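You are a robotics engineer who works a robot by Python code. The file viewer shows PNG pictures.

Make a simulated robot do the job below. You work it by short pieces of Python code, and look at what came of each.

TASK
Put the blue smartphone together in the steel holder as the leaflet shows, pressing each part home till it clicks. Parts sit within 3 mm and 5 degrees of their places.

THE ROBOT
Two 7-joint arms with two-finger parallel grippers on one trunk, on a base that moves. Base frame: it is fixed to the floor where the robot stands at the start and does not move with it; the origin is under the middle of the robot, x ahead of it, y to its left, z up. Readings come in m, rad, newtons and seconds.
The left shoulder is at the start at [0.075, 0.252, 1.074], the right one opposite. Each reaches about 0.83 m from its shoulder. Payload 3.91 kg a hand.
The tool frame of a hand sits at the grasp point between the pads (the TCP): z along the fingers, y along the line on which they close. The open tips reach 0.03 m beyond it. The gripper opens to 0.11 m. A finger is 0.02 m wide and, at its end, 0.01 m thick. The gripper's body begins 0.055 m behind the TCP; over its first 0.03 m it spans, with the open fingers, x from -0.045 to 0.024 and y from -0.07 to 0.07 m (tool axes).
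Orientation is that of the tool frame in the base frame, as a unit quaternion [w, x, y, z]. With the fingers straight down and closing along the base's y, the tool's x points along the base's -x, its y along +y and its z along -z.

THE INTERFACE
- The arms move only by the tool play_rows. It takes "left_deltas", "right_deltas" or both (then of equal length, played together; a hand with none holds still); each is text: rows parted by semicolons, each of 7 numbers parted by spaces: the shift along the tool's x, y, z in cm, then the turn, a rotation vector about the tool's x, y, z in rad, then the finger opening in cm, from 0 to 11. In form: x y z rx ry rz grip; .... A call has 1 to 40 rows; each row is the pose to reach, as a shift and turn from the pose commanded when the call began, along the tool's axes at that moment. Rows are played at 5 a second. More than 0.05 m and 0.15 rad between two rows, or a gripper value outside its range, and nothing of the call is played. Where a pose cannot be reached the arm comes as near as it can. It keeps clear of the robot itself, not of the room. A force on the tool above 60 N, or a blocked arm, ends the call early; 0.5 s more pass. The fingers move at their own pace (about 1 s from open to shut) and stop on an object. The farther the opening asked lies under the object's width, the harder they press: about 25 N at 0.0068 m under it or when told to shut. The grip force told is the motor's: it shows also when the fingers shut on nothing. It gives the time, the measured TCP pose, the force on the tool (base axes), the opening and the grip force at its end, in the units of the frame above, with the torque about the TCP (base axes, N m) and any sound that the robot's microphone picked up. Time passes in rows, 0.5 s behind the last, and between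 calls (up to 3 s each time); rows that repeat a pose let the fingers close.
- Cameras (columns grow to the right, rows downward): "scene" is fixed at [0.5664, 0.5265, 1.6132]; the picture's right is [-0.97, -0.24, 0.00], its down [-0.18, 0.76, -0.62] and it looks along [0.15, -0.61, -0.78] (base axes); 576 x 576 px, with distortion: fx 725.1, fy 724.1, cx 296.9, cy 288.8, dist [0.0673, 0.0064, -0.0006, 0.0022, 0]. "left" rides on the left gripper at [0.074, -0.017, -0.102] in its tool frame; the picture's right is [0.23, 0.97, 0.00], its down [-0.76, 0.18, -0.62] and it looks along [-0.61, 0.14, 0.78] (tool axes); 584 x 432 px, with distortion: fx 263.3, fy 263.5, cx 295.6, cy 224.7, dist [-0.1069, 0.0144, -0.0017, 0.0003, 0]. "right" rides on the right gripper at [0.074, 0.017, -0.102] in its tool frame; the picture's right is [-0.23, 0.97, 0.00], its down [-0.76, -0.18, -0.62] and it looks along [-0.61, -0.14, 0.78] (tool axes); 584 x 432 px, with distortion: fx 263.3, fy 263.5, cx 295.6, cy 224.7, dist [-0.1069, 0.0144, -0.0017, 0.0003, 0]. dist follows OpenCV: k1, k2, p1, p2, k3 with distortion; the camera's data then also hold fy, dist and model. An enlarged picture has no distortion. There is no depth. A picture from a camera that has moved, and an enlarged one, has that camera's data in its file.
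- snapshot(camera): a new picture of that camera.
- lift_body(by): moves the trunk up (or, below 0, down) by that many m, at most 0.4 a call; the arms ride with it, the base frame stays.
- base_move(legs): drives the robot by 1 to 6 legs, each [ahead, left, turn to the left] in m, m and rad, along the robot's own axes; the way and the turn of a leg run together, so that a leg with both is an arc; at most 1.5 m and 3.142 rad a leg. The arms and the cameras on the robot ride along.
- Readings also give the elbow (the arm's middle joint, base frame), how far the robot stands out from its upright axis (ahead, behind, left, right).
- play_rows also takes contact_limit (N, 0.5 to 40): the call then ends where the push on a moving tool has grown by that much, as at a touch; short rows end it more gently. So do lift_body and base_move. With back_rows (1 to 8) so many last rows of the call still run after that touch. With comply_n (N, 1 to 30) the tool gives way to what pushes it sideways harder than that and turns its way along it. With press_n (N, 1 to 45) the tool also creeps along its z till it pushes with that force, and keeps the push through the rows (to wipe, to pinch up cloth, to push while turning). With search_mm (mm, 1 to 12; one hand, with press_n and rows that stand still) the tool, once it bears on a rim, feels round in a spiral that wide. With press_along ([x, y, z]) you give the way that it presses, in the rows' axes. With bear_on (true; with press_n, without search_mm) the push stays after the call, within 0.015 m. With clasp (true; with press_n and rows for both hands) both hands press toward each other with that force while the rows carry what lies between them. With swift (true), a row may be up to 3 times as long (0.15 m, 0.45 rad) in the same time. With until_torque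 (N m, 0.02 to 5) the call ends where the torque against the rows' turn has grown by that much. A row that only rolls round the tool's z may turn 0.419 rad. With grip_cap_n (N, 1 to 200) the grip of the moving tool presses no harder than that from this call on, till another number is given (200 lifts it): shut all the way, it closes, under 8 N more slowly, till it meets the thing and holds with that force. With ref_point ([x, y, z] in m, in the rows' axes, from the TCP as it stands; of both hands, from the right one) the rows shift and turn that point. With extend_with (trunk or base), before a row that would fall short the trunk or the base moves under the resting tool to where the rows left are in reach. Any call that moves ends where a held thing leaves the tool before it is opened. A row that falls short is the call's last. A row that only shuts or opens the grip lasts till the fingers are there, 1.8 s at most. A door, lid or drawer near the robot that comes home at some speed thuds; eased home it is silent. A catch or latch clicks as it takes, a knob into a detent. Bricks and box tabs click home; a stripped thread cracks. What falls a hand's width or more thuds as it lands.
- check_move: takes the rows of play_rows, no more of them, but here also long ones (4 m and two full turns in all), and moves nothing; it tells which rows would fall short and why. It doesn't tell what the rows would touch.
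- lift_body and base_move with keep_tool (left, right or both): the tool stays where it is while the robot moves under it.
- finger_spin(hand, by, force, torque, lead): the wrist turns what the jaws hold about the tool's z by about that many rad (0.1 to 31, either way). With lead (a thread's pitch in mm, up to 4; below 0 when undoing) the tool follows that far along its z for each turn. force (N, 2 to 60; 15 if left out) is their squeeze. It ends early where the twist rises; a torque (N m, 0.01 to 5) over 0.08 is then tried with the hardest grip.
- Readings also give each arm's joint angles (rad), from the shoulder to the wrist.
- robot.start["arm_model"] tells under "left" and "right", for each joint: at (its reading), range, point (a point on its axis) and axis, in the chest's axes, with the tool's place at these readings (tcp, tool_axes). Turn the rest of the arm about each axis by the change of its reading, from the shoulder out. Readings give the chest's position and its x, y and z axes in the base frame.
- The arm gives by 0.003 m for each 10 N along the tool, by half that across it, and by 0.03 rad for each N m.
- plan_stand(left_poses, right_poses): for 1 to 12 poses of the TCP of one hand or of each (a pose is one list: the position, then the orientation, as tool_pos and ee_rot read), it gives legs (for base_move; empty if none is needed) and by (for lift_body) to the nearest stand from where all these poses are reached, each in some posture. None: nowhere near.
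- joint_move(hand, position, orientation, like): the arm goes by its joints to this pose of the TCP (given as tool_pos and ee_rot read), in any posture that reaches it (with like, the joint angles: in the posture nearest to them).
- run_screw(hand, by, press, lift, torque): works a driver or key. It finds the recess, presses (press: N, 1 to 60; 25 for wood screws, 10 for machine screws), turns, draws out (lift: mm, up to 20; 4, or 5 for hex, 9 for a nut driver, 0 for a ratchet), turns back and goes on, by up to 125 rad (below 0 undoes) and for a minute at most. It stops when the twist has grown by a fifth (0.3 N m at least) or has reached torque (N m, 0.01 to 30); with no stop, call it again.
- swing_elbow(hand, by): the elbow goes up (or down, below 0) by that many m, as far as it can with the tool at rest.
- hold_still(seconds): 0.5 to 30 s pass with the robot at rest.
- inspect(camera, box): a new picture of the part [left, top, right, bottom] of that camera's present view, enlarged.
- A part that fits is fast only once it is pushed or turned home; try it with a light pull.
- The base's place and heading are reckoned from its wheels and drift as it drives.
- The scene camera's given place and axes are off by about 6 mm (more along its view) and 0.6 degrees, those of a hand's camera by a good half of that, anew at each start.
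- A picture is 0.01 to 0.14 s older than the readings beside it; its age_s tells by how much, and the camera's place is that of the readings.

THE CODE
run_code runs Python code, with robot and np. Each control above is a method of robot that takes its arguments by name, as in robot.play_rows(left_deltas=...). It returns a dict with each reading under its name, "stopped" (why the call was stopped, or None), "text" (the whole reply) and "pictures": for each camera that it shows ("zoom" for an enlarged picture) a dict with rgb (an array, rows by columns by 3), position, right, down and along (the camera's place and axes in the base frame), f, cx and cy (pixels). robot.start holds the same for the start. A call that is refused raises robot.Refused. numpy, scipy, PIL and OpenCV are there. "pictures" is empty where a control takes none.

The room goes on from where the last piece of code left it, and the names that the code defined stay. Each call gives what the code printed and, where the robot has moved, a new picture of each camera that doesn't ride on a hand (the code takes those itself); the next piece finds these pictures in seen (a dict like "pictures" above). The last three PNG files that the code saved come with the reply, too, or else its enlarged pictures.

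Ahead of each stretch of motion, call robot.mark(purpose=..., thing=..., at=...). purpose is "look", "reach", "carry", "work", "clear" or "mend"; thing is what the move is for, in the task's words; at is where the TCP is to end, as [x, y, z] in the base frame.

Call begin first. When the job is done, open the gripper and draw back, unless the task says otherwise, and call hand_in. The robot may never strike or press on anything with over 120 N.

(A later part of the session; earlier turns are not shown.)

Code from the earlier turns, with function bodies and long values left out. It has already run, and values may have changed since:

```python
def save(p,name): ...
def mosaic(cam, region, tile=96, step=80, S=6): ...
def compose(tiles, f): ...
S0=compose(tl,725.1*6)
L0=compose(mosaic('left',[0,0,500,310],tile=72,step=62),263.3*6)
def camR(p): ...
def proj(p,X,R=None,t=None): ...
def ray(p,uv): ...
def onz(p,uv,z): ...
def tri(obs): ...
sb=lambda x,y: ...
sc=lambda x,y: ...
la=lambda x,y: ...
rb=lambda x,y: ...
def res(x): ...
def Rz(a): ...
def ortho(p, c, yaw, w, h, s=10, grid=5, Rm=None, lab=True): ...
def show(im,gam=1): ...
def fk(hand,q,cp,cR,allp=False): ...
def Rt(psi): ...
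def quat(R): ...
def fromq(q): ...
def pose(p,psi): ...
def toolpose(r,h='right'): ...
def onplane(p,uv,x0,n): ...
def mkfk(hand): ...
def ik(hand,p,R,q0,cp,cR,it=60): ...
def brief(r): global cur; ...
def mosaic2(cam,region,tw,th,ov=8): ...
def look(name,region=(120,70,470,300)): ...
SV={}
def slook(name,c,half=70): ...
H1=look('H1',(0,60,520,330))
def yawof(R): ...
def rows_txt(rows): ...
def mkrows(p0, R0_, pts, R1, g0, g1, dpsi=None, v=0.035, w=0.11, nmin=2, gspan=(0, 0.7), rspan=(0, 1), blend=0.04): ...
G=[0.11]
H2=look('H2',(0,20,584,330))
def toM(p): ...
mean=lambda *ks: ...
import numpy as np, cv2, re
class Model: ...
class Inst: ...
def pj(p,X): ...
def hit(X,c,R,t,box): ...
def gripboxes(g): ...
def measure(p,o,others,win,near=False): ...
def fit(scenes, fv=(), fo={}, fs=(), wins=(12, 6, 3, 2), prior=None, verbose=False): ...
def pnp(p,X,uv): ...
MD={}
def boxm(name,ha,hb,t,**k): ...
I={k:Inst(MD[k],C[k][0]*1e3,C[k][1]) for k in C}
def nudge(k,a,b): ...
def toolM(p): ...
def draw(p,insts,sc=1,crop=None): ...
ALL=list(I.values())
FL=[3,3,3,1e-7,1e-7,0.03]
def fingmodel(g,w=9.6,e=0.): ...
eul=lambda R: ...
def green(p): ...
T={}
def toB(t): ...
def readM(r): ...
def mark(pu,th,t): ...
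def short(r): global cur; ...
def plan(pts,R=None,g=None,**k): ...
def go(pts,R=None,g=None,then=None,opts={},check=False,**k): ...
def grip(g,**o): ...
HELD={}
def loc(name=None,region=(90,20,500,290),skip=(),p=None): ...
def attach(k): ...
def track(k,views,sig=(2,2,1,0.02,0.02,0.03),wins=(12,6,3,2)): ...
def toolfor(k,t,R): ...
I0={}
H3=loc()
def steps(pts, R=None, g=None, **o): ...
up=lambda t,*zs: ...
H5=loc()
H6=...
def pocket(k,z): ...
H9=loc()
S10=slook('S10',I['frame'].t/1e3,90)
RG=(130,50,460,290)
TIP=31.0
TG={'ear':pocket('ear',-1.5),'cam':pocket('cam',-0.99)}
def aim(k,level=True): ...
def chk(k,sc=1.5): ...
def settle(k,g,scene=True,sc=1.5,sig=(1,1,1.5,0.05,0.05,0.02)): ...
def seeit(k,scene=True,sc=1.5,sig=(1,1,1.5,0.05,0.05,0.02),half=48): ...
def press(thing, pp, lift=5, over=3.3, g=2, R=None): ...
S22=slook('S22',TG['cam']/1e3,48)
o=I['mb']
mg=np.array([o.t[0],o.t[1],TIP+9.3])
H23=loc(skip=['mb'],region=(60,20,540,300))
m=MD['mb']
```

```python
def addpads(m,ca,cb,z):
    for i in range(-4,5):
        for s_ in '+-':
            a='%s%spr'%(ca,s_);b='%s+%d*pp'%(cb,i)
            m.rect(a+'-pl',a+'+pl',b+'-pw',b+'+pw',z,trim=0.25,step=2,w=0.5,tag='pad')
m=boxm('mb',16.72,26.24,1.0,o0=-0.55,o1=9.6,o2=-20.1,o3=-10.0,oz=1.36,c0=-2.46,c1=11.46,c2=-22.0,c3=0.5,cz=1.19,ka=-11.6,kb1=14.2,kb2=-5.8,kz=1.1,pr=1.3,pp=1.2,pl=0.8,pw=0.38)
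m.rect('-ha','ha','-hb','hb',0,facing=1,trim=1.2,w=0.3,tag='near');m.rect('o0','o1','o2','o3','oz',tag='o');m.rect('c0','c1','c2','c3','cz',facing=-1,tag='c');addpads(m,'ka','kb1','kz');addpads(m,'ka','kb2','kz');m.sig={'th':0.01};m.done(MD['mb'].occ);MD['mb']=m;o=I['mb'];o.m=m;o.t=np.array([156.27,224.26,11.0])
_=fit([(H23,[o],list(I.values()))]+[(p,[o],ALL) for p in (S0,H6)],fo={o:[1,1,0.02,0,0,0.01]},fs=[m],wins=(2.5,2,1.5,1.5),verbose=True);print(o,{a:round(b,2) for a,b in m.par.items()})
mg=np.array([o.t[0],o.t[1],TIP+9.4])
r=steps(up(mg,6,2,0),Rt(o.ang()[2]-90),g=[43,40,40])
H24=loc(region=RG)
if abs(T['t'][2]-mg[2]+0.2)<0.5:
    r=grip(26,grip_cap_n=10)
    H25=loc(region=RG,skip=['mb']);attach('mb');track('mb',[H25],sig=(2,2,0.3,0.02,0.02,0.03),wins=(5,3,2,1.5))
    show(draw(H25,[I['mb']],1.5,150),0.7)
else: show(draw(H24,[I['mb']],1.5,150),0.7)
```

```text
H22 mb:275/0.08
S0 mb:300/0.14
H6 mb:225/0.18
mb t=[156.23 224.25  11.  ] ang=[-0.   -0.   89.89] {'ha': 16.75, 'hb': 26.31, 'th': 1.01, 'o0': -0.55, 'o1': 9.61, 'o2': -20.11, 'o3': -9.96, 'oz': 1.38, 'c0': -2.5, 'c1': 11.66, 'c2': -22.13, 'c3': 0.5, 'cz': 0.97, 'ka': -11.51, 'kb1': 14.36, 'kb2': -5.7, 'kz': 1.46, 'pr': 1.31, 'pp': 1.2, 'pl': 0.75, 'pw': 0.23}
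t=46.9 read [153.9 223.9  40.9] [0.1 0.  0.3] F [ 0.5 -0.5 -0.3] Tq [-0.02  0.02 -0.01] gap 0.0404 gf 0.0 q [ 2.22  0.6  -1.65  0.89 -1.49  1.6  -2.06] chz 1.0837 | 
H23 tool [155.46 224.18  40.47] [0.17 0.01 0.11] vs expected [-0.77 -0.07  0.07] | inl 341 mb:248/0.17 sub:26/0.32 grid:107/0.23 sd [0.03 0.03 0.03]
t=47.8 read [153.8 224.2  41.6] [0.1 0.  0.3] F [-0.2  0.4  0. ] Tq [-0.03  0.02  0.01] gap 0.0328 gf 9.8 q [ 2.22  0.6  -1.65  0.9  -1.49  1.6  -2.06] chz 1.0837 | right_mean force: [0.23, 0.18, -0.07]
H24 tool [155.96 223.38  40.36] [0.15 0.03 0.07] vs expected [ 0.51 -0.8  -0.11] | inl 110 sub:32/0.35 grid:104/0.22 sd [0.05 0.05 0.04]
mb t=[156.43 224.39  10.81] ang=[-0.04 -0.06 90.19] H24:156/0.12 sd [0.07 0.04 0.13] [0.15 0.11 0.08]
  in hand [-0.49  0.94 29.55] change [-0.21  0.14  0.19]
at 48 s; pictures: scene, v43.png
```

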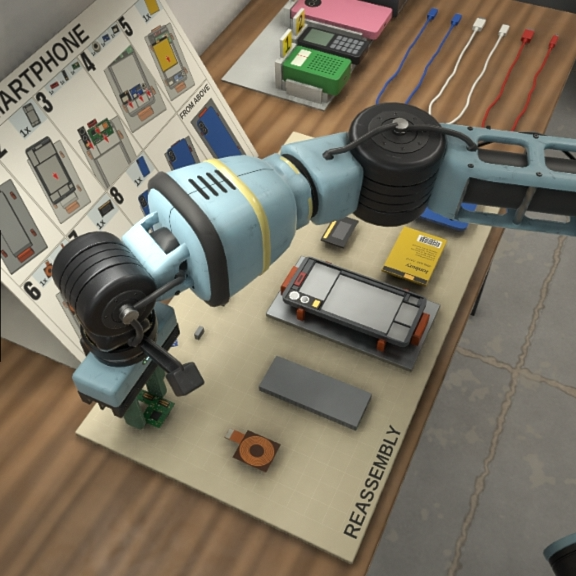

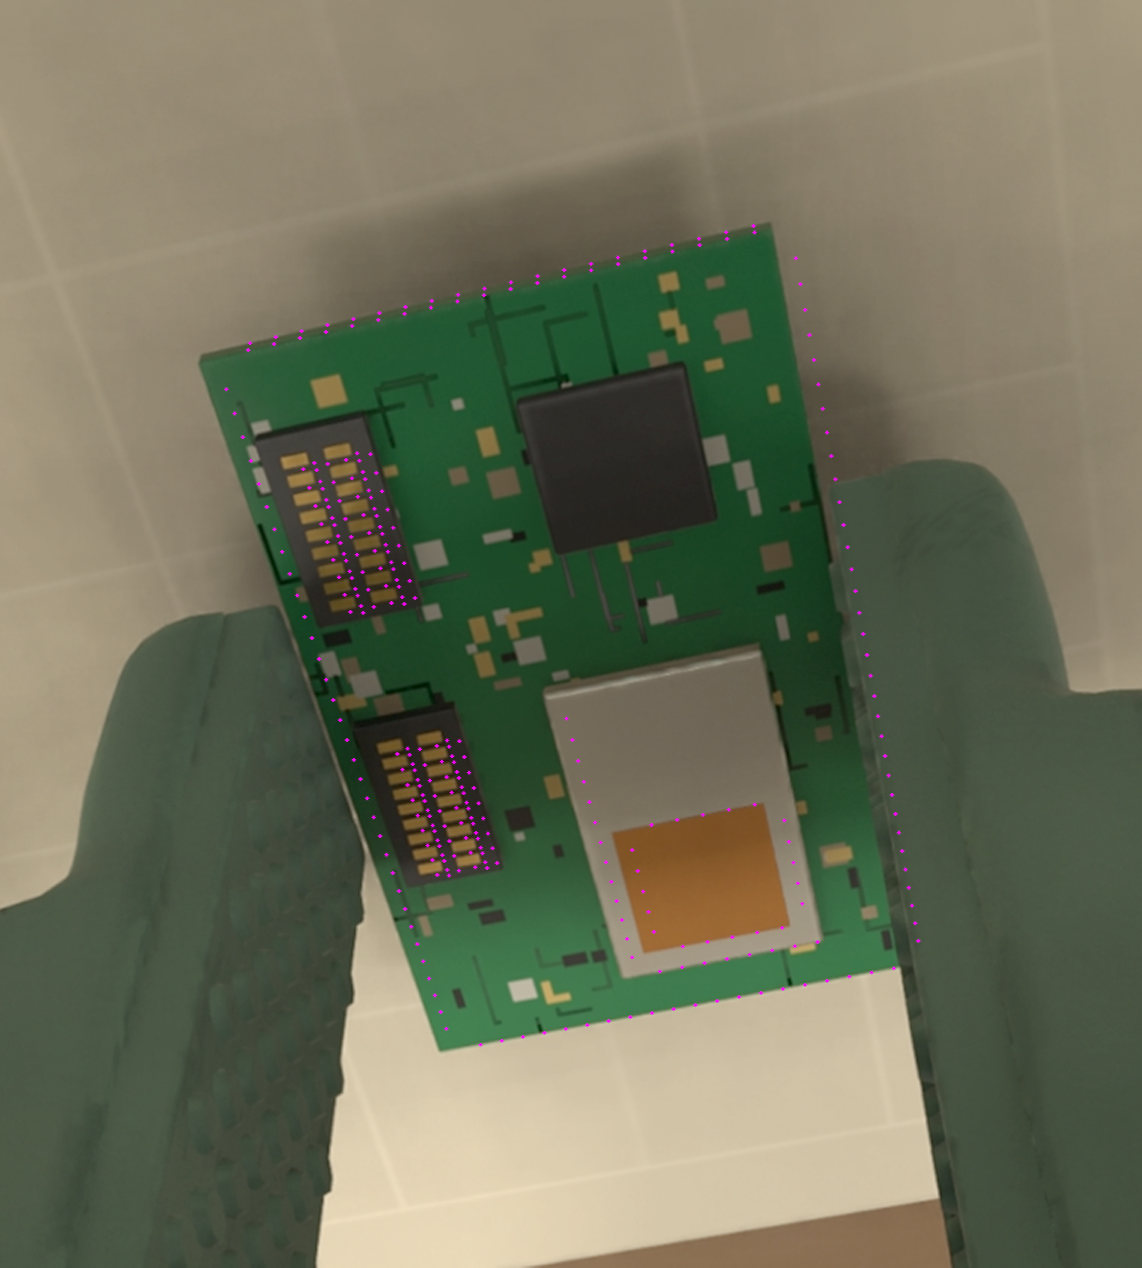

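```python
def inhand(k,views,sig=(2,0.3,0.3,0.02,0.02,0.02),wins=(5,3,2,1.5),center=True):
    if center: HELD[k][0][1]=-0.08
    I[k].t=T['t']+T['R']@HELD[k][0];I[k].R=T['R']@HELD[k][1];track(k,views,sig=sig,wins=wins)
HELD['mb'][0][2]=29.36;HELD['mb'][0][0]=-0.38
inhand('mb',[H25])
TG['mb']=pocket('mb',-4.55)
t,R=aim('mb');print(t,eul(R))
mark('carry','green main board',t+[0,0,6.4])
go([T['t']+[0,0,45],t+[0,0,30],t+[0,0,10.5]],R,dpsi=-90,w=0.14,blend=0.025,check=True)
def both(k,half=48,sig=(2,0.3,0.3,0.02,0.02,0.01),sc=1.3):
    p=loc();s=slook('S'+p['name'],I[k].t/1e3,half);s['tool']=(T['t'].copy(),T['R'].copy());s['gap']=p['gap']
    track(k,[p,s],sig=sig,wins=(5,3,2,1.5));print('  off target',(I[k].t-TG[k]).round(2),(I[k].ang()-I['frame'].ang()).round(2))
    show(draw(p,[I[k]],sc,150),0.7);show(draw(s,[I[k]],2,120),0.7);return p
H26=both('mb')
```

```text
mb t=[156.35 223.36  10.97] ang=[ 0.09 -0.13 90.15] H24:216/0.16 sd [0.04 0.01 0.07] [0.09 0.06 0.03]
  in hand [-0.4  -0.09 29.39] change [-0.02 -0.01  0.03]
[50.0319 -9.6322 55.0854] [  0.       0.     -90.2043]
t=51.3 read [ 50.  -12.4  66.9] [ -0.2   0.1 -89.8] F [-0.4  0.2 -0.6] Tq [0.   0.04 0.  ] gap 0.0328 gf 9.8 q [ 2.41  1.41 -1.7   1.96 -1.47  1.69 -0.23] chz 1.0851 | 
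H25 tool [ 50.47 -10.22  66.45] [ -0.24   0.09 -90.1 ] vs expected [ 0.43 -0.58  0.87] | inl 490 mot:57/0.62 cam:84/1.54 sh:20/0.49 bat:10/0.15 grid:175/0.21 frame:286/0.26 hold:80/0.61 sd [0.01 0.02 0.01]
mb t=[ 50.28 -10.48  37.15] ang=[ 0.24  0.47 -0.1 ] H25:234/0.17 SH25:177/0.22 sd [0.01 0.02 0.03] [0.03 0.07 0.02]
  in hand [-0.31 -0.06 29.3 ] change [ 0.1   0.03 -0.09]
  off target [ 0.35 -0.44 11.45] [0.24 0.5  0.02]
at 51 s; pictures: scene, v44.png, v45.png
```

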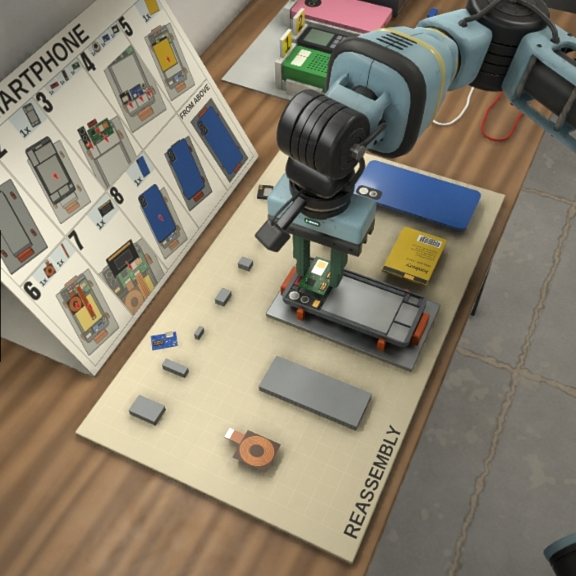

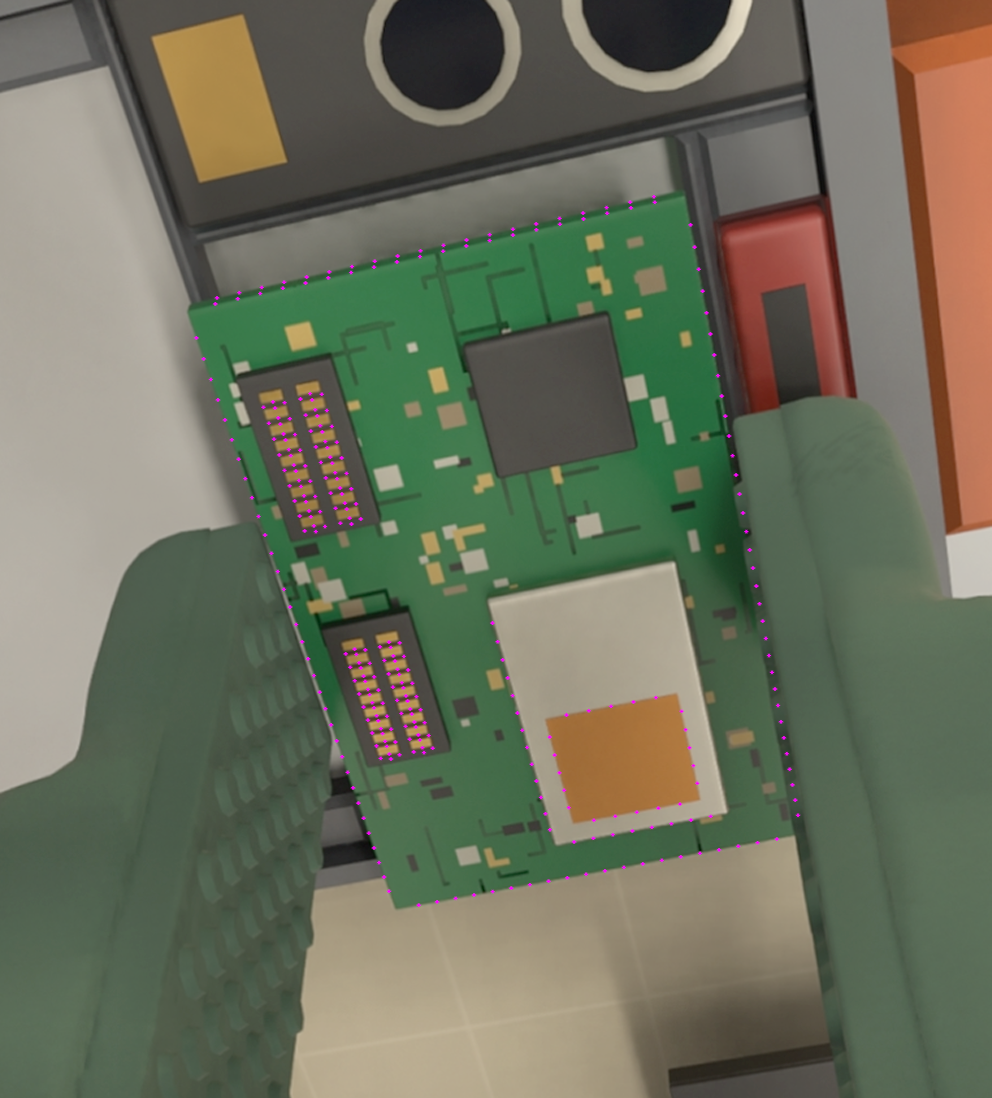

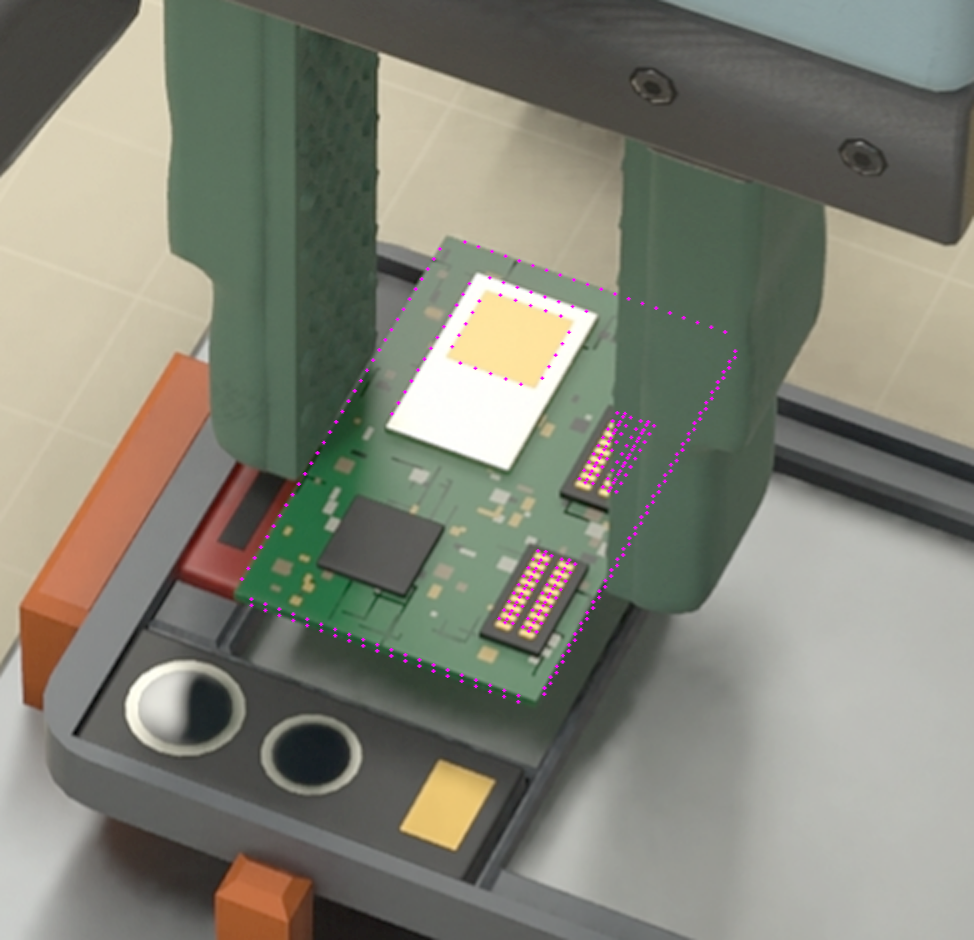

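```python
for k in ('cam','ear'):
    o=I[k];o.R=I['frame'].R.copy();o.t=TG[k].copy();o.m.W=np.where(np.char.startswith(o.m.tag,'bot'),0,o.m.W)
H26=loc(p=H26,name='H25',skip=['cam','ear'])
for k in ('cam','ear'):
    track(k,[H26,SV['SH25']],sig=(1,1,1,0.005,0.005,0.01),wins=(6,3,2));print(I[k].t-TG[k])
H26=loc(p=H26,name='H25')
track('mb',[H26,SV['SH25']],sig=(1,1,0.3,0.01,0.01,0.01),wins=(3,2,1.5))
fo_,f0=I['frame'],I0['frame']
sc_=[(p,[f0],ALL) for p in (S0,L0,H1,H2,H3)]+[(H5,[fo_],[]),(H9,[fo_],[]),(S10,[fo_],[]),(H26,[fo_],list(I.values()))]
_=fit(sc_,fs=[MD['frame']],wins=(3,2),verbose=True);print({a:round(b,2) for a,b in MD['frame'].par.items()})
TG['mb']=pocket('mb',-4.55)
t,R=aim('mb');print(t)
z0=I['frame'].t[2]+TIP+0.1-t[2]
r=steps(up(t+[0,0.15,0],9.5,7.5,z0,z0),R)
H27=chk('mb',1.2)
```

```text
H25 tool [ 50.5  -10.2   66.45] [ -0.25   0.08 -90.11] vs expected [ 0.03  0.01 -0.01] | inl 516 mot:57/0.55 sh:20/0.44 bat:10/0.30 grid:175/0.22 frame:286/0.25 hold:81/0.43 sd [0.02 0.02 0.01]
cam t=[54.81 26.27 29.38] ang=[-0.38  0.18 -0.06] H25:109/0.21 SH25:137/0.15 sd [0.01 0.01 0.03] [0.17 0.1  0.05]
[ 0.0559 -0.01    0.1212]
ear t=[72.51 -1.03 29.04] ang=[ 0.   -0.02 -0.21] H25:16/0.12 SH25:11/0.06 sd [0.02 0.07 0.15] [0.29 0.29 0.36]
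[0.01   0.0471 0.2848]
H25 tool [ 50.5  -10.2   66.45] [ -0.25   0.08 -90.11] vs expected [-0.  0. -0.] | inl 607 mot:57/0.55 cam:96/0.20 sh:20/0.43 bat:10/0.30 grid:175/0.22 frame:286/0.25 hold:81/0.43 sd [0.01 0.02 0.01]
mb t=[ 50.3  -10.48  37.12] ang=[ 0.21  0.48 -0.1 ] H25:234/0.16 SH25:175/0.22 sd [0.01 0.02 0.03] [0.03 0.07 0.02]
  in hand [-0.32 -0.07 29.32] change [-0.01 -0.    0.02]
S0 frame:457/0.15
L0 frame:330/0.14
H1 frame:454/0.17
H2 frame:514/0.12
H3 frame:364/0.14
H5 frame:344/0.21
H9 frame:238/0.19
S10 frame:437/0.11
H25 frame:286/0.22
{'ia': 76.15, 'ib': 35.56, 'ha': 81.21, 'hb': 37.63, 'fz': -5.59, 'sz': -2.72, 'tz': -2.1, 'ch': 0.55, 'bt': 31.06, 'bb': -53.1, 'bw': 30.37, 'mt': 66.62, 'ml': 17.52, 'ew': 10.98, 'sl': 8.52, 'sr': -22.55, 'vt': -59.65, 'vb': -71.15, 'rw': 1.54, 'th': 8.19}
[50.0089 -9.7208 55.017 ]
t=52.2 read [49.7 -9.  61.9] [ -0.1  -0.3 -89.8] F [0.2 0.5 0.4] Tq [ 0.03 -0.04  0.  ] gap 0.0328 gf 9.1 q [ 2.4   1.41 -1.71  1.96 -1.48  1.69 -0.22] chz 1.0851 | 
H26 tool [50.04 -8.83 61.95] [ -0.05  -0.39 -90.09] vs expected [0.03 0.74 0.63] | inl 414 mot:41/0.51 cam:96/0.23 sh:13/0.56 grid:98/0.18 frame:203/0.18 hold:53/0.21 sd [0.02 0.02 0.02]
mb t=[49.96 -9.37 32.63] ang=[-0.32  0.23 -0.02] H26:222/0.23 sd [0.01 0.01 0.01] [0.03 0.07 0.03]
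  in hand [-0.34 -0.06 29.32] change [-0.02  0.01 -0.  ]
  off target [0.02 0.67 6.94] [-0.31  0.26  0.1 ]
at 52 s; pictures: scene, v46.png
```

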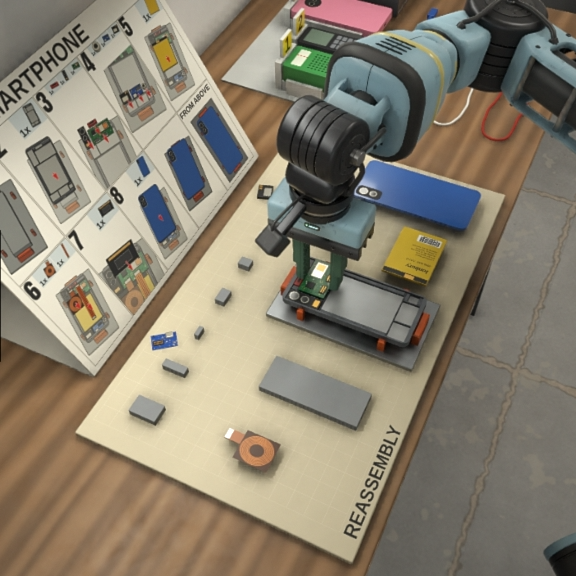

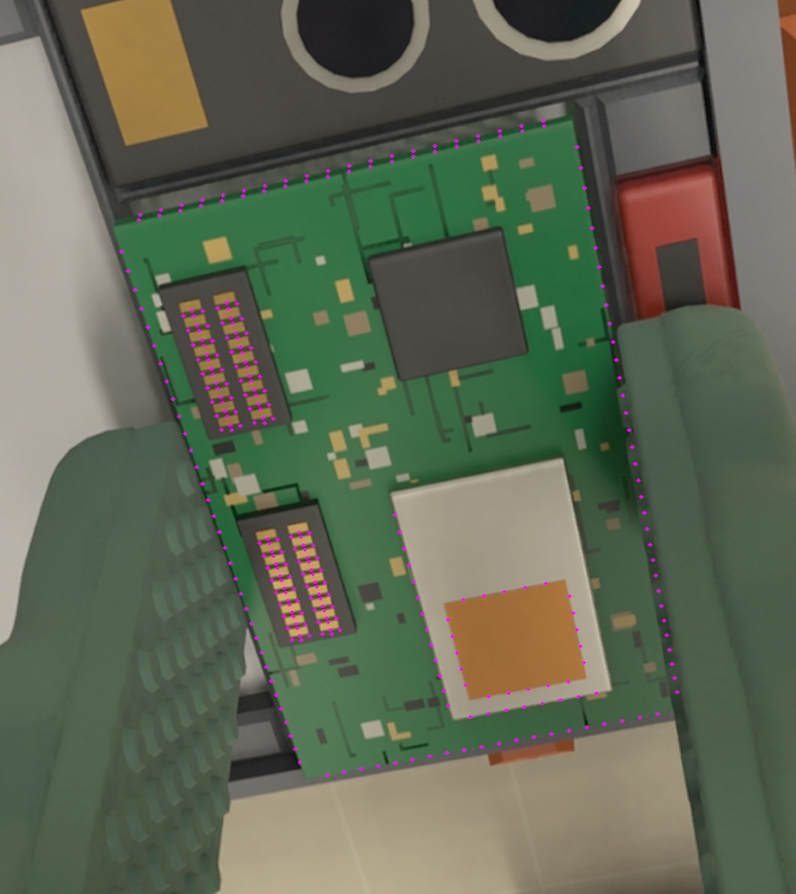

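```python
p0=T['t']+[0,-0.4,-1.1]
r=steps([p0,p0])
H28=chk('mb',1.2)
```

```text
t=52.8 read [51.3 -8.5 61.4] [ -0.1  -0.3 -89.8] F [-0.  -0.5 -0.5] Tq [-0.02  0.01  0.01] gap 0.0328 gf 9.0 q [ 2.4   1.41 -1.71  1.96 -1.48  1.68 -0.22] chz 1.0851 | 
H27 tool [50.02 -8.65 60.58] [ -0.06  -0.39 -90.07] vs expected [-0.02  0.58 -0.27] | inl 399 mot:37/0.66 cam:95/0.24 sh:12/0.56 grid:98/0.22 frame:207/0.20 hold:48/0.20 sd [0.02 0.02 0.02]
mb t=[49.94 -9.18 31.26] ang=[-0.22  0.2   0.  ] H27:230/0.21 sd [0.01 0.01 0.01] [0.03 0.07 0.03]
  in hand [-0.32 -0.05 29.32] change [ 0.01  0.   -0.  ]
  off target [-0.01  0.86  5.57] [-0.22  0.23  0.13]
at 53 s; pictures: scene, v47.png
```

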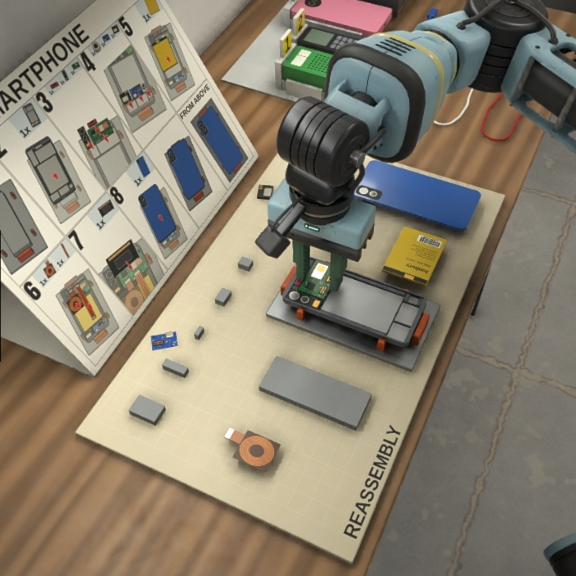

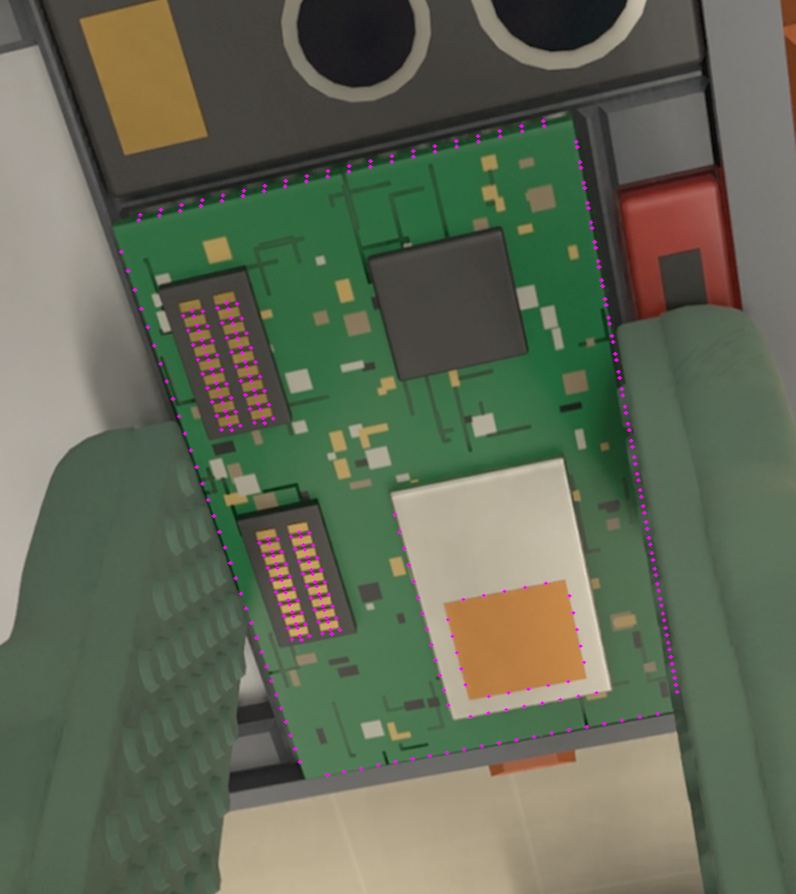

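```python
p0=T['t']+[0,-0.6,-0.35]
r=steps([p0,p0])
H29=chk('mb',1.2)
```

```text
t=53.2 read [49.2 -9.  59.5] [ -0.1  -0.3 -89.8] F [-0.5  0.6 -0.2] Tq [-0.    0.02  0.02] gap 0.0328 gf 9.2 q [ 2.4   1.41 -1.71  1.96 -1.48  1.68 -0.23] chz 1.0851 | 
H28 tool [50.24 -9.42 60.47] [ -0.08  -0.35 -90.03] vs expected [ 0.22 -0.17  0.24] | inl 407 mot:37/0.68 cam:96/0.25 sh:13/0.50 grid:97/0.20 frame:205/0.18 hold:53/0.23 sd [0.01 0.02 0.02]
mb t=[50.14 -9.94 31.15] ang=[-0.26  0.22  0.04] H28:232/0.24 sd [0.01 0.01 0.01] [0.03 0.07 0.03]
  in hand [-0.33 -0.05 29.32] change [-0.01  0.   -0.  ]
  off target [0.2  0.1  5.46] [-0.26  0.25  0.17]
at 53 s; pictures: scene, v48.png
```

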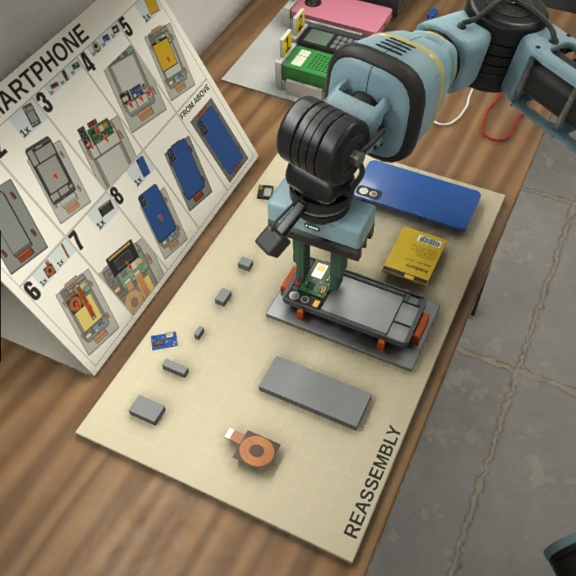

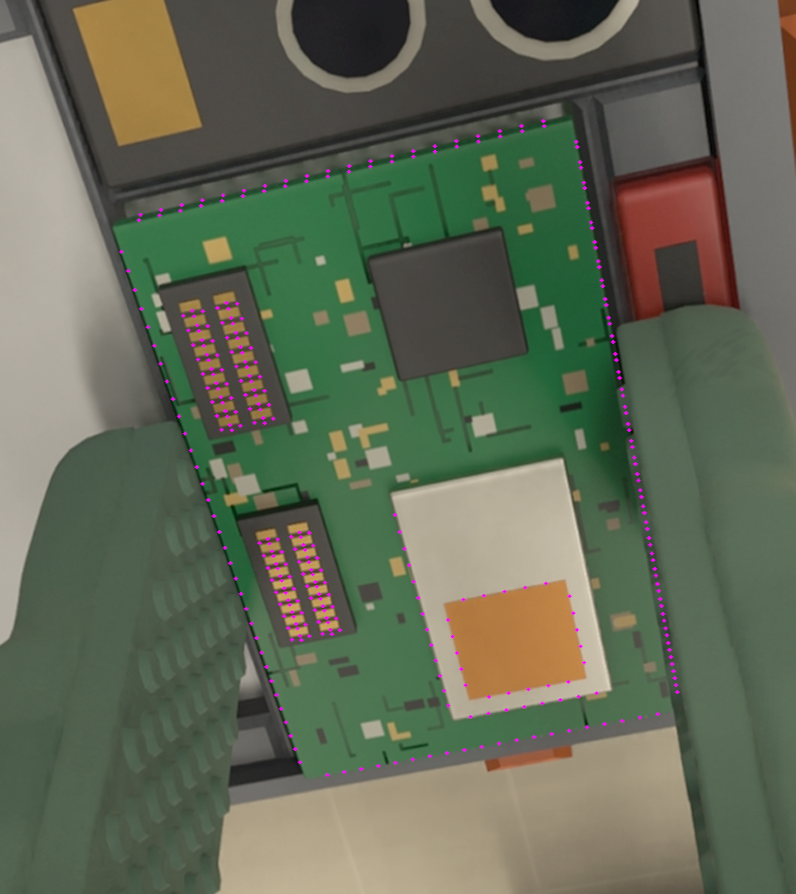

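```python
def settle(k,g,scene=True,sc=1.3,sig=(1,1,1.5,0.05,0.05,0.02),dz=1.0):
    grip(g);del HELD[k];I[k].t=TG[k]+[0,0,dz];I[k].R=I['frame'].R.copy()
    return seeit(k,scene,sc,sig)
H30=settle('mb',36.2)
```

```text
t=54.1 read [49.5 -9.2 59.7] [ -0.1  -0.3 -89.8] F [-0.1 -0.2  1.1] Tq [ 0.02 -0.02 -0.02] gap 0.0358 gf 0.2 q [ 2.4   1.41 -1.71  1.96 -1.48  1.68 -0.23] chz 1.0851 | right_mean force: [-1.11, 0.17, 0.54]
H29 tool [50.51 -9.65 60.76] [ -0.03  -0.33 -90.08] vs expected [ 0.27 -0.23  0.29] | inl 458 mot:40/0.66 cam:96/0.26 sh:16/0.51 grid:98/0.18 frame:247/0.22 hold:53/0.18 sd [0.01 0.02 0.02]
mb t=[ 49.82 -10.11  26.95] ang=[ 0.11 -0.26 -0.08] H29:289/0.29 SH29:220/0.19 sd [0.01 0.02 0.03] [0.04 0.08 0.03]
  off target [-0.12 -0.07  1.26] [ 0.11 -0.23  0.05]
at 54 s; pictures: scene, v49.png, v50.png
```

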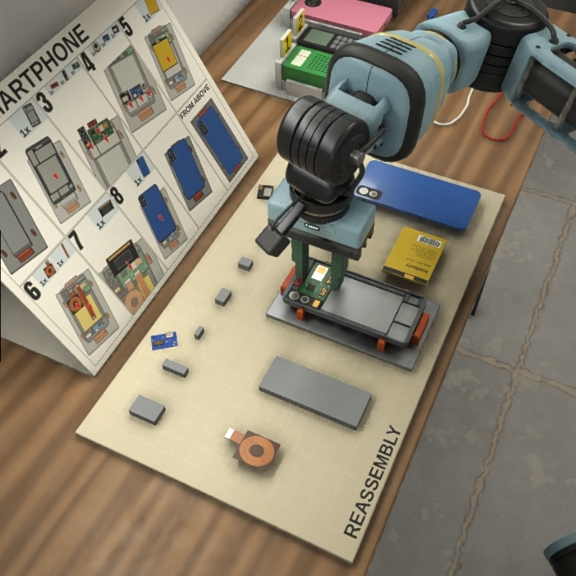

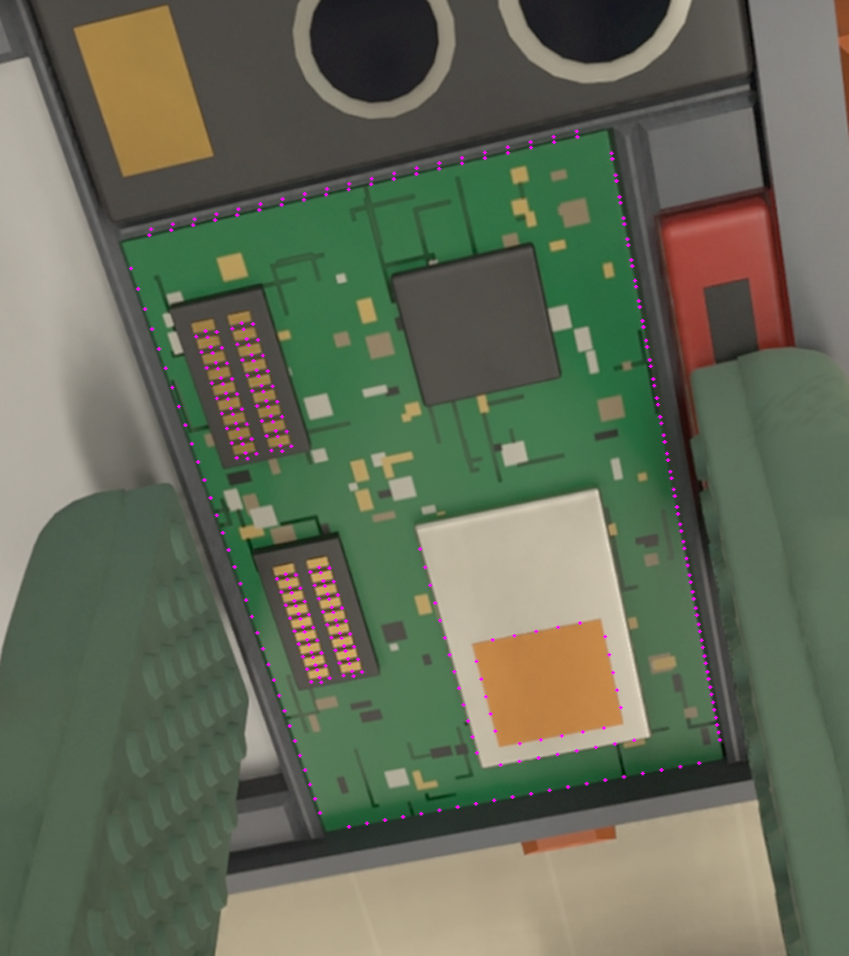

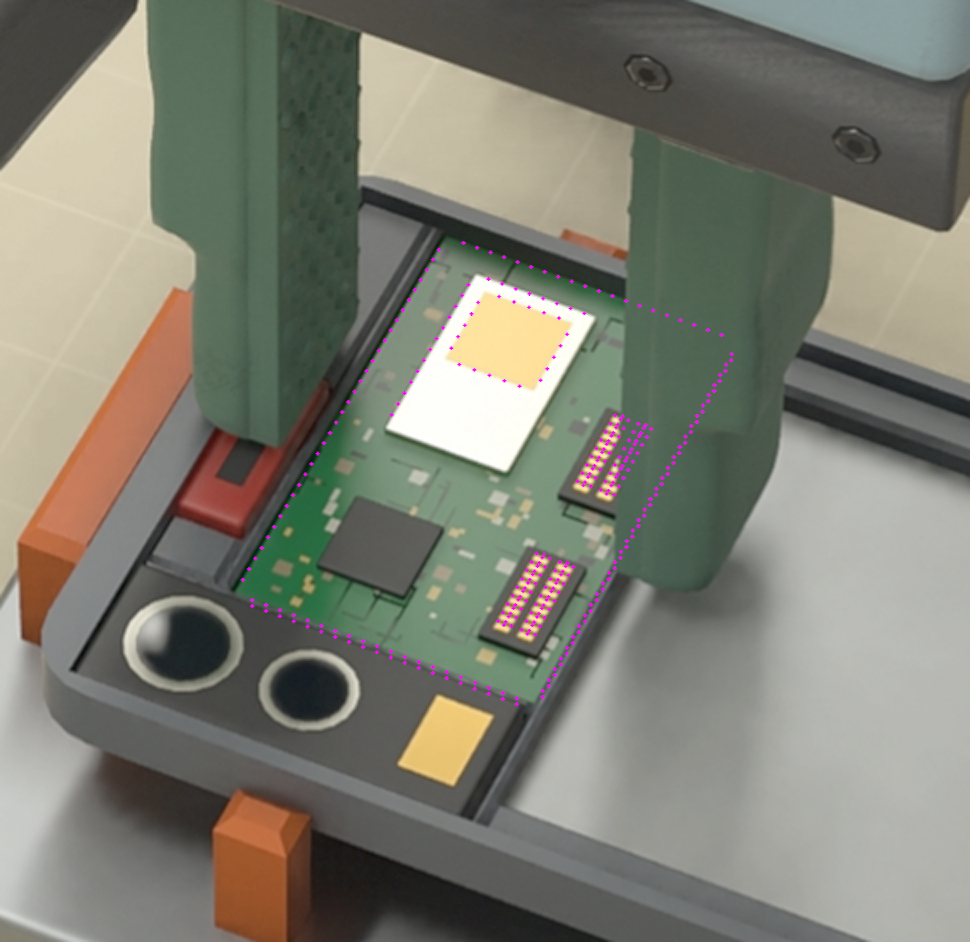

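```python
def after(k,half=48,sc=1.3):
    cmd=T['t'].copy(),T['R'].copy();T['t']=T['t']+[0,0,3]
    I[k].t=(I[k].t+TG[k])/2
    p=seeit(k,True,sc,(1,1,1,0.02,0.02,0.01),half);T['t'],T['R']=cmd;return p
r=press('green main board',TG['mb']+[0,0,1.2+TIP],lift=5,R=Rt(-90.12))
H31=after('mb')
```

```text
t=57.5 read [49.5 -9.5 56.5] [  0.4   0.4 -90.1] F [ 0.2 -1.5  9.8] Tq [-0.1   0.03  0.  ] gap 0.0 gf 19.7 q [ 2.38  1.42 -1.7   1.98 -1.49  1.66 -0.22] chz 1.0852 | heard: snap
H30 tool [49.27 -9.91 57.48] [  0.43   0.38 -90.48] vs expected [-0.67  0.13 -0.11] | inl 490 mot:28/0.80 cam:96/0.26 bat:49/0.37 grid:98/0.15 frame:256/0.17 hold:59/0.16 sd [0.01 0.02 0.02]
mb t=[ 49.98 -10.04  25.76] ang=[ 0.12 -0.19  0.03] H30:116/0.14 SH30:138/0.33 sd [0.02 0.03 0.09] [0.28 0.16 0.06]
  off target [ 0.04 -0.    0.06] [ 0.12 -0.16  0.16]
at 58 s; pictures: scene, v51.png, v52.png
```

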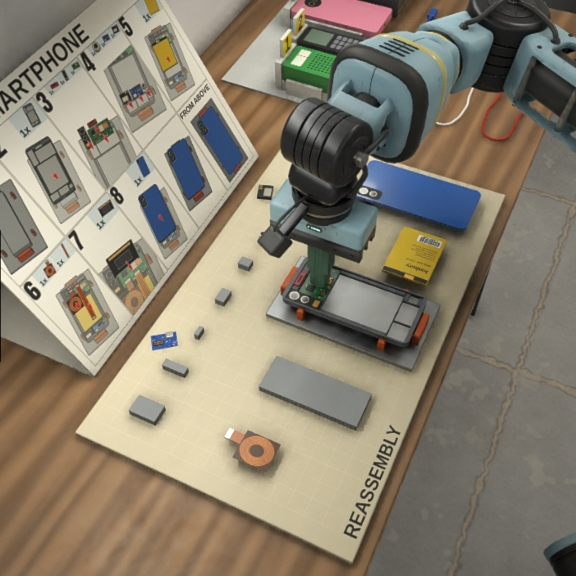

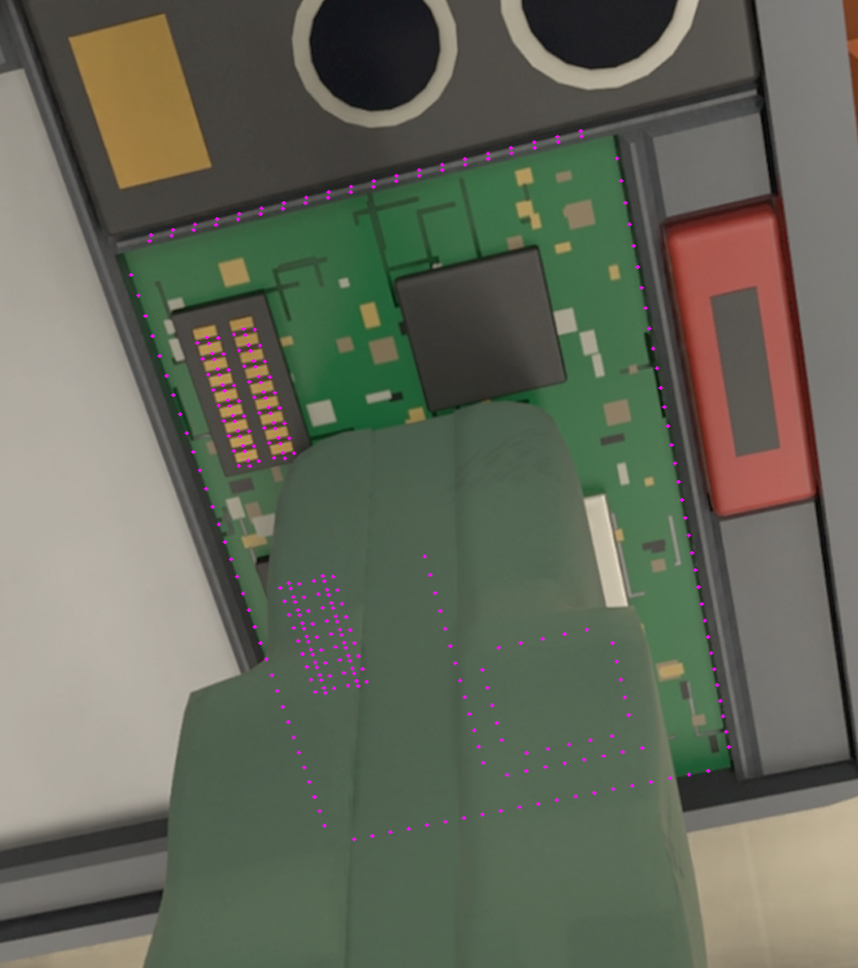

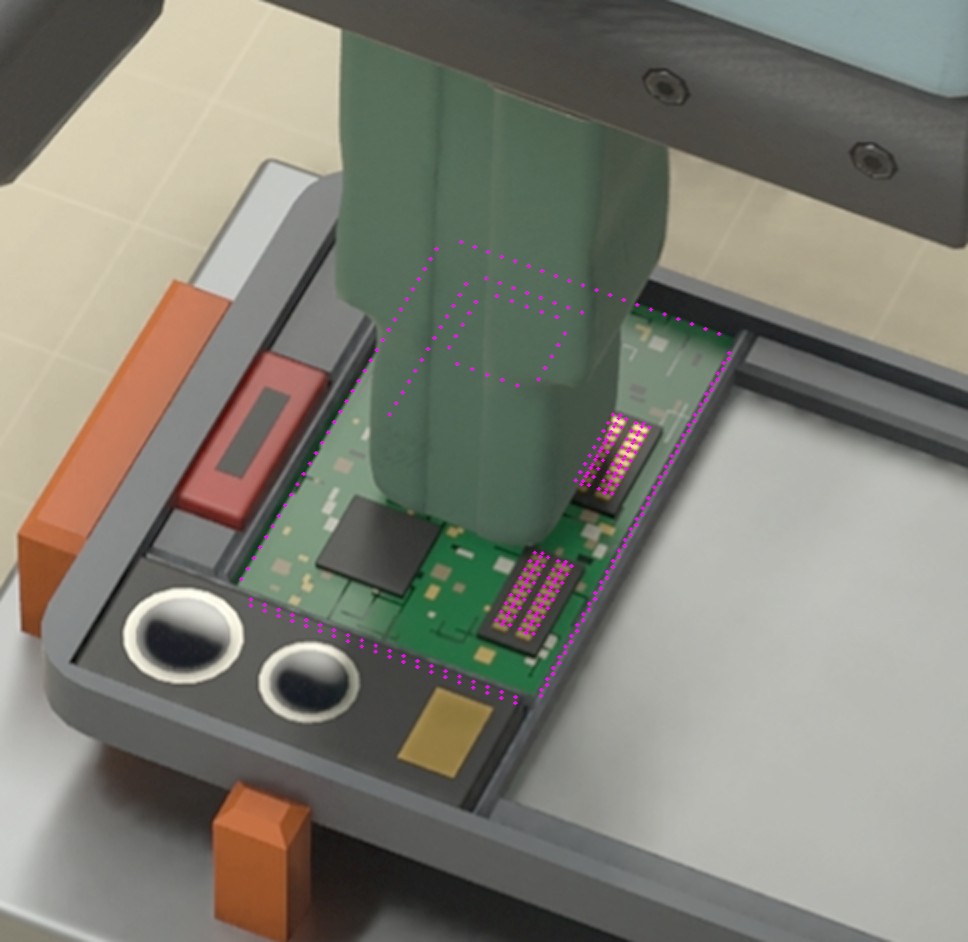

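```python
I['mb'].R=I['frame'].R.copy();MD['mb'].W=np.where(np.char.startswith(MD['mb'].tag,'bot')|np.char.startswith(MD['mb'].tag,'near'),0,MD['mb'].W)
o=I['mot'];mg=np.array([o.t[0],o.t[1],TIP+13.9-1.9])
mark('reach','vibration motor',mg)
go([T['t']+[0,0,28],mg+[0,0,36],mg+[0,0,9]],-90.12,24,gspan=(0.2,0.8),blend=0.025,check=True)
H32=loc(skip=['mot'],region=(60,20,540,300))
_=fit([(H32,[o],list(I.values()))]+[(p,[o],ALL) for p in (S0,H1,H26)],fo={o:[2,2,2,0,0,0]},fs=[o.m],wins=(6,3,2),verbose=True);print(o,{a:round(b,2) for a,b in o.m.par.items()})
mg=np.array([o.t[0],o.t[1],TIP+14-1.9])
r=steps(up(mg,5.5,2,0,0),Rt(-90.12),g=[21,18,18,18])
H33=loc(region=RG)
if abs(T['t'][2]-mg[2])<0.6:
    r=grip(4,grip_cap_n=10)
    H34=loc(region=RG,skip=['mot']);attach('mot');inhand('mot',[H34],sig=(2,0.3,0.05,0.002,0.002,0))
    show(draw(H34,[I['mot']],2,150),0.7)
else: show(draw(H33,[I['mot']],2,150),0.7)
```

```text
t=59.3 read [154.3 -61.6  50.9] [  0.2   0.3 -90.1] F [ 0.6 -0.2  0.7] Tq [ 0.03 -0.03  0.01] gap 0.0235 gf 0.1 q [ 2.31  1.4  -1.66  1.57 -1.54  1.66 -0.6 ] chz 1.0851 | 
H31 tool [155.25 -62.46  51.21] [  0.19   0.13 -90.47] vs expected [-0.27 -1.1  -0.79] | inl 396 cam:24/0.22 sh:79/0.48 bat:112/0.89 flex:26/0.45 grid:166/0.17 frame:90/0.12 hold:47/0.33 sd [0.02 0.02 0.01]
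H31 mot:56/0.08
S0 mot:58/0.36
H1 mot:56/0.17
H25 mot:57/0.15
mot t=[155.6  -61.42  13.81] ang=[-0.  0.  0.] {'r': 5.42, 'ri': 3.03, 'th': 3.93, 'oz': 0.05}
t=60.3 read [154.8 -60.5  43.1] [ -0.    0.2 -89.8] F [-0.2  0.3 -0.4] Tq [ 0.02 -0.01 -0.03] gap 0.0178 gf 0.1 q [ 2.29  1.4  -1.66  1.57 -1.54  1.65 -0.61] chz 1.0851 | 
H32 tool [155.02 -61.24  43.83] [ -0.05   0.   -90.11] vs expected [-0.58  0.18  0.73] | inl 267 mot:54/0.11 sh:82/0.14 flex:14/0.29 grid:130/0.20 frame:8/0.15 hold:22/0.24 sd [0.03 0.04 0.02]
at 60 s; pictures: scene, v53.png
```

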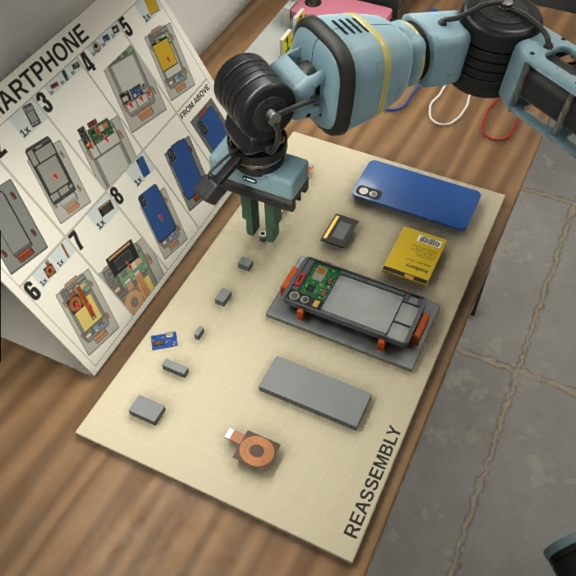

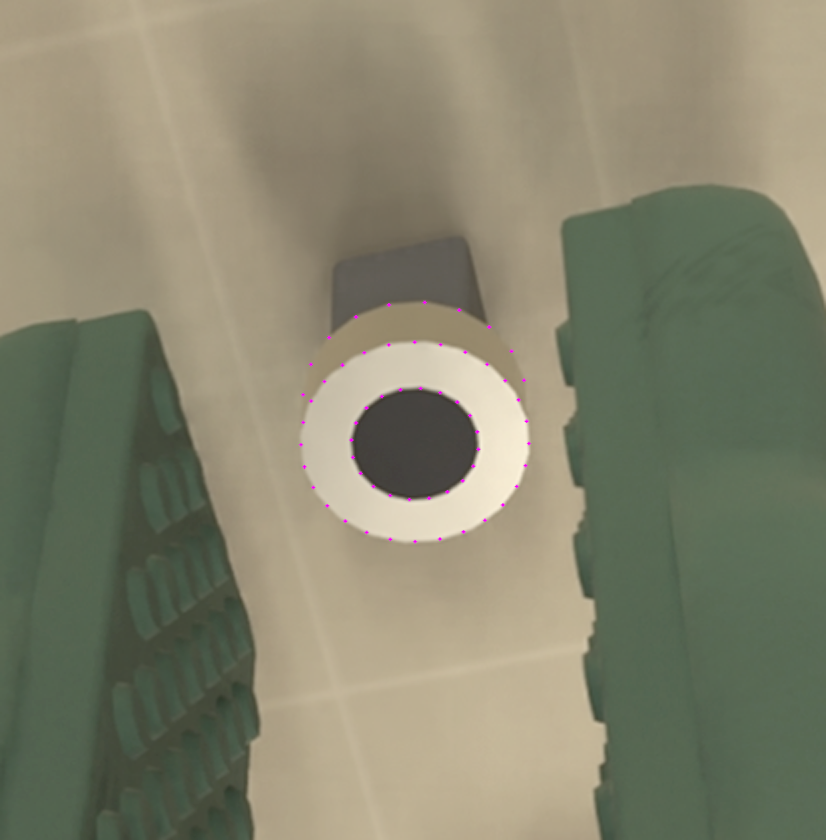

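```python
p0=T['t']+[0.45,0,-1.0]
r=steps([p0,p0,p0],g=[18,18,4],grip_cap_n=10)
H34=loc(region=RG,skip=['mot']);attach('mot');inhand('mot',[H34],sig=(2,0.3,0.05,0.002,0.002,0))
show(draw(H34,[I['mot']],2,150),0.7)
```

```text
t=61.4 read [155.4 -59.8  42.3] [ -0.    0.2 -89.8] F [ 0.7 -0.1 -0.1] Tq [-0.03  0.   -0.01] gap 0.0099 gf 14.0 q [ 2.29  1.4  -1.66  1.57 -1.54  1.65 -0.61] chz 1.0851 | right_mean force: [0.03, -0.12, -0.03]
H33 tool [155.95 -60.75  42.62] [ -0.05  -0.03 -90.09] vs expected [ 0.48  0.49 -0.21] | inl 201 sh:91/0.15 grid:127/0.21 frame:7/0.23 hold:20/0.30 sd [0.04 0.04 0.02]
mot t=[155.85 -60.58  13.8 ] ang=[-0.04 -0.    0.  ] H33:26/0.08 sd [0.02 0.03 0.05] [0.11 0.11 0.  ]
  in hand [ 0.18 -0.07 28.81] change [0.84 0.01 0.01]
at 61 s; pictures: scene, v54.png
```

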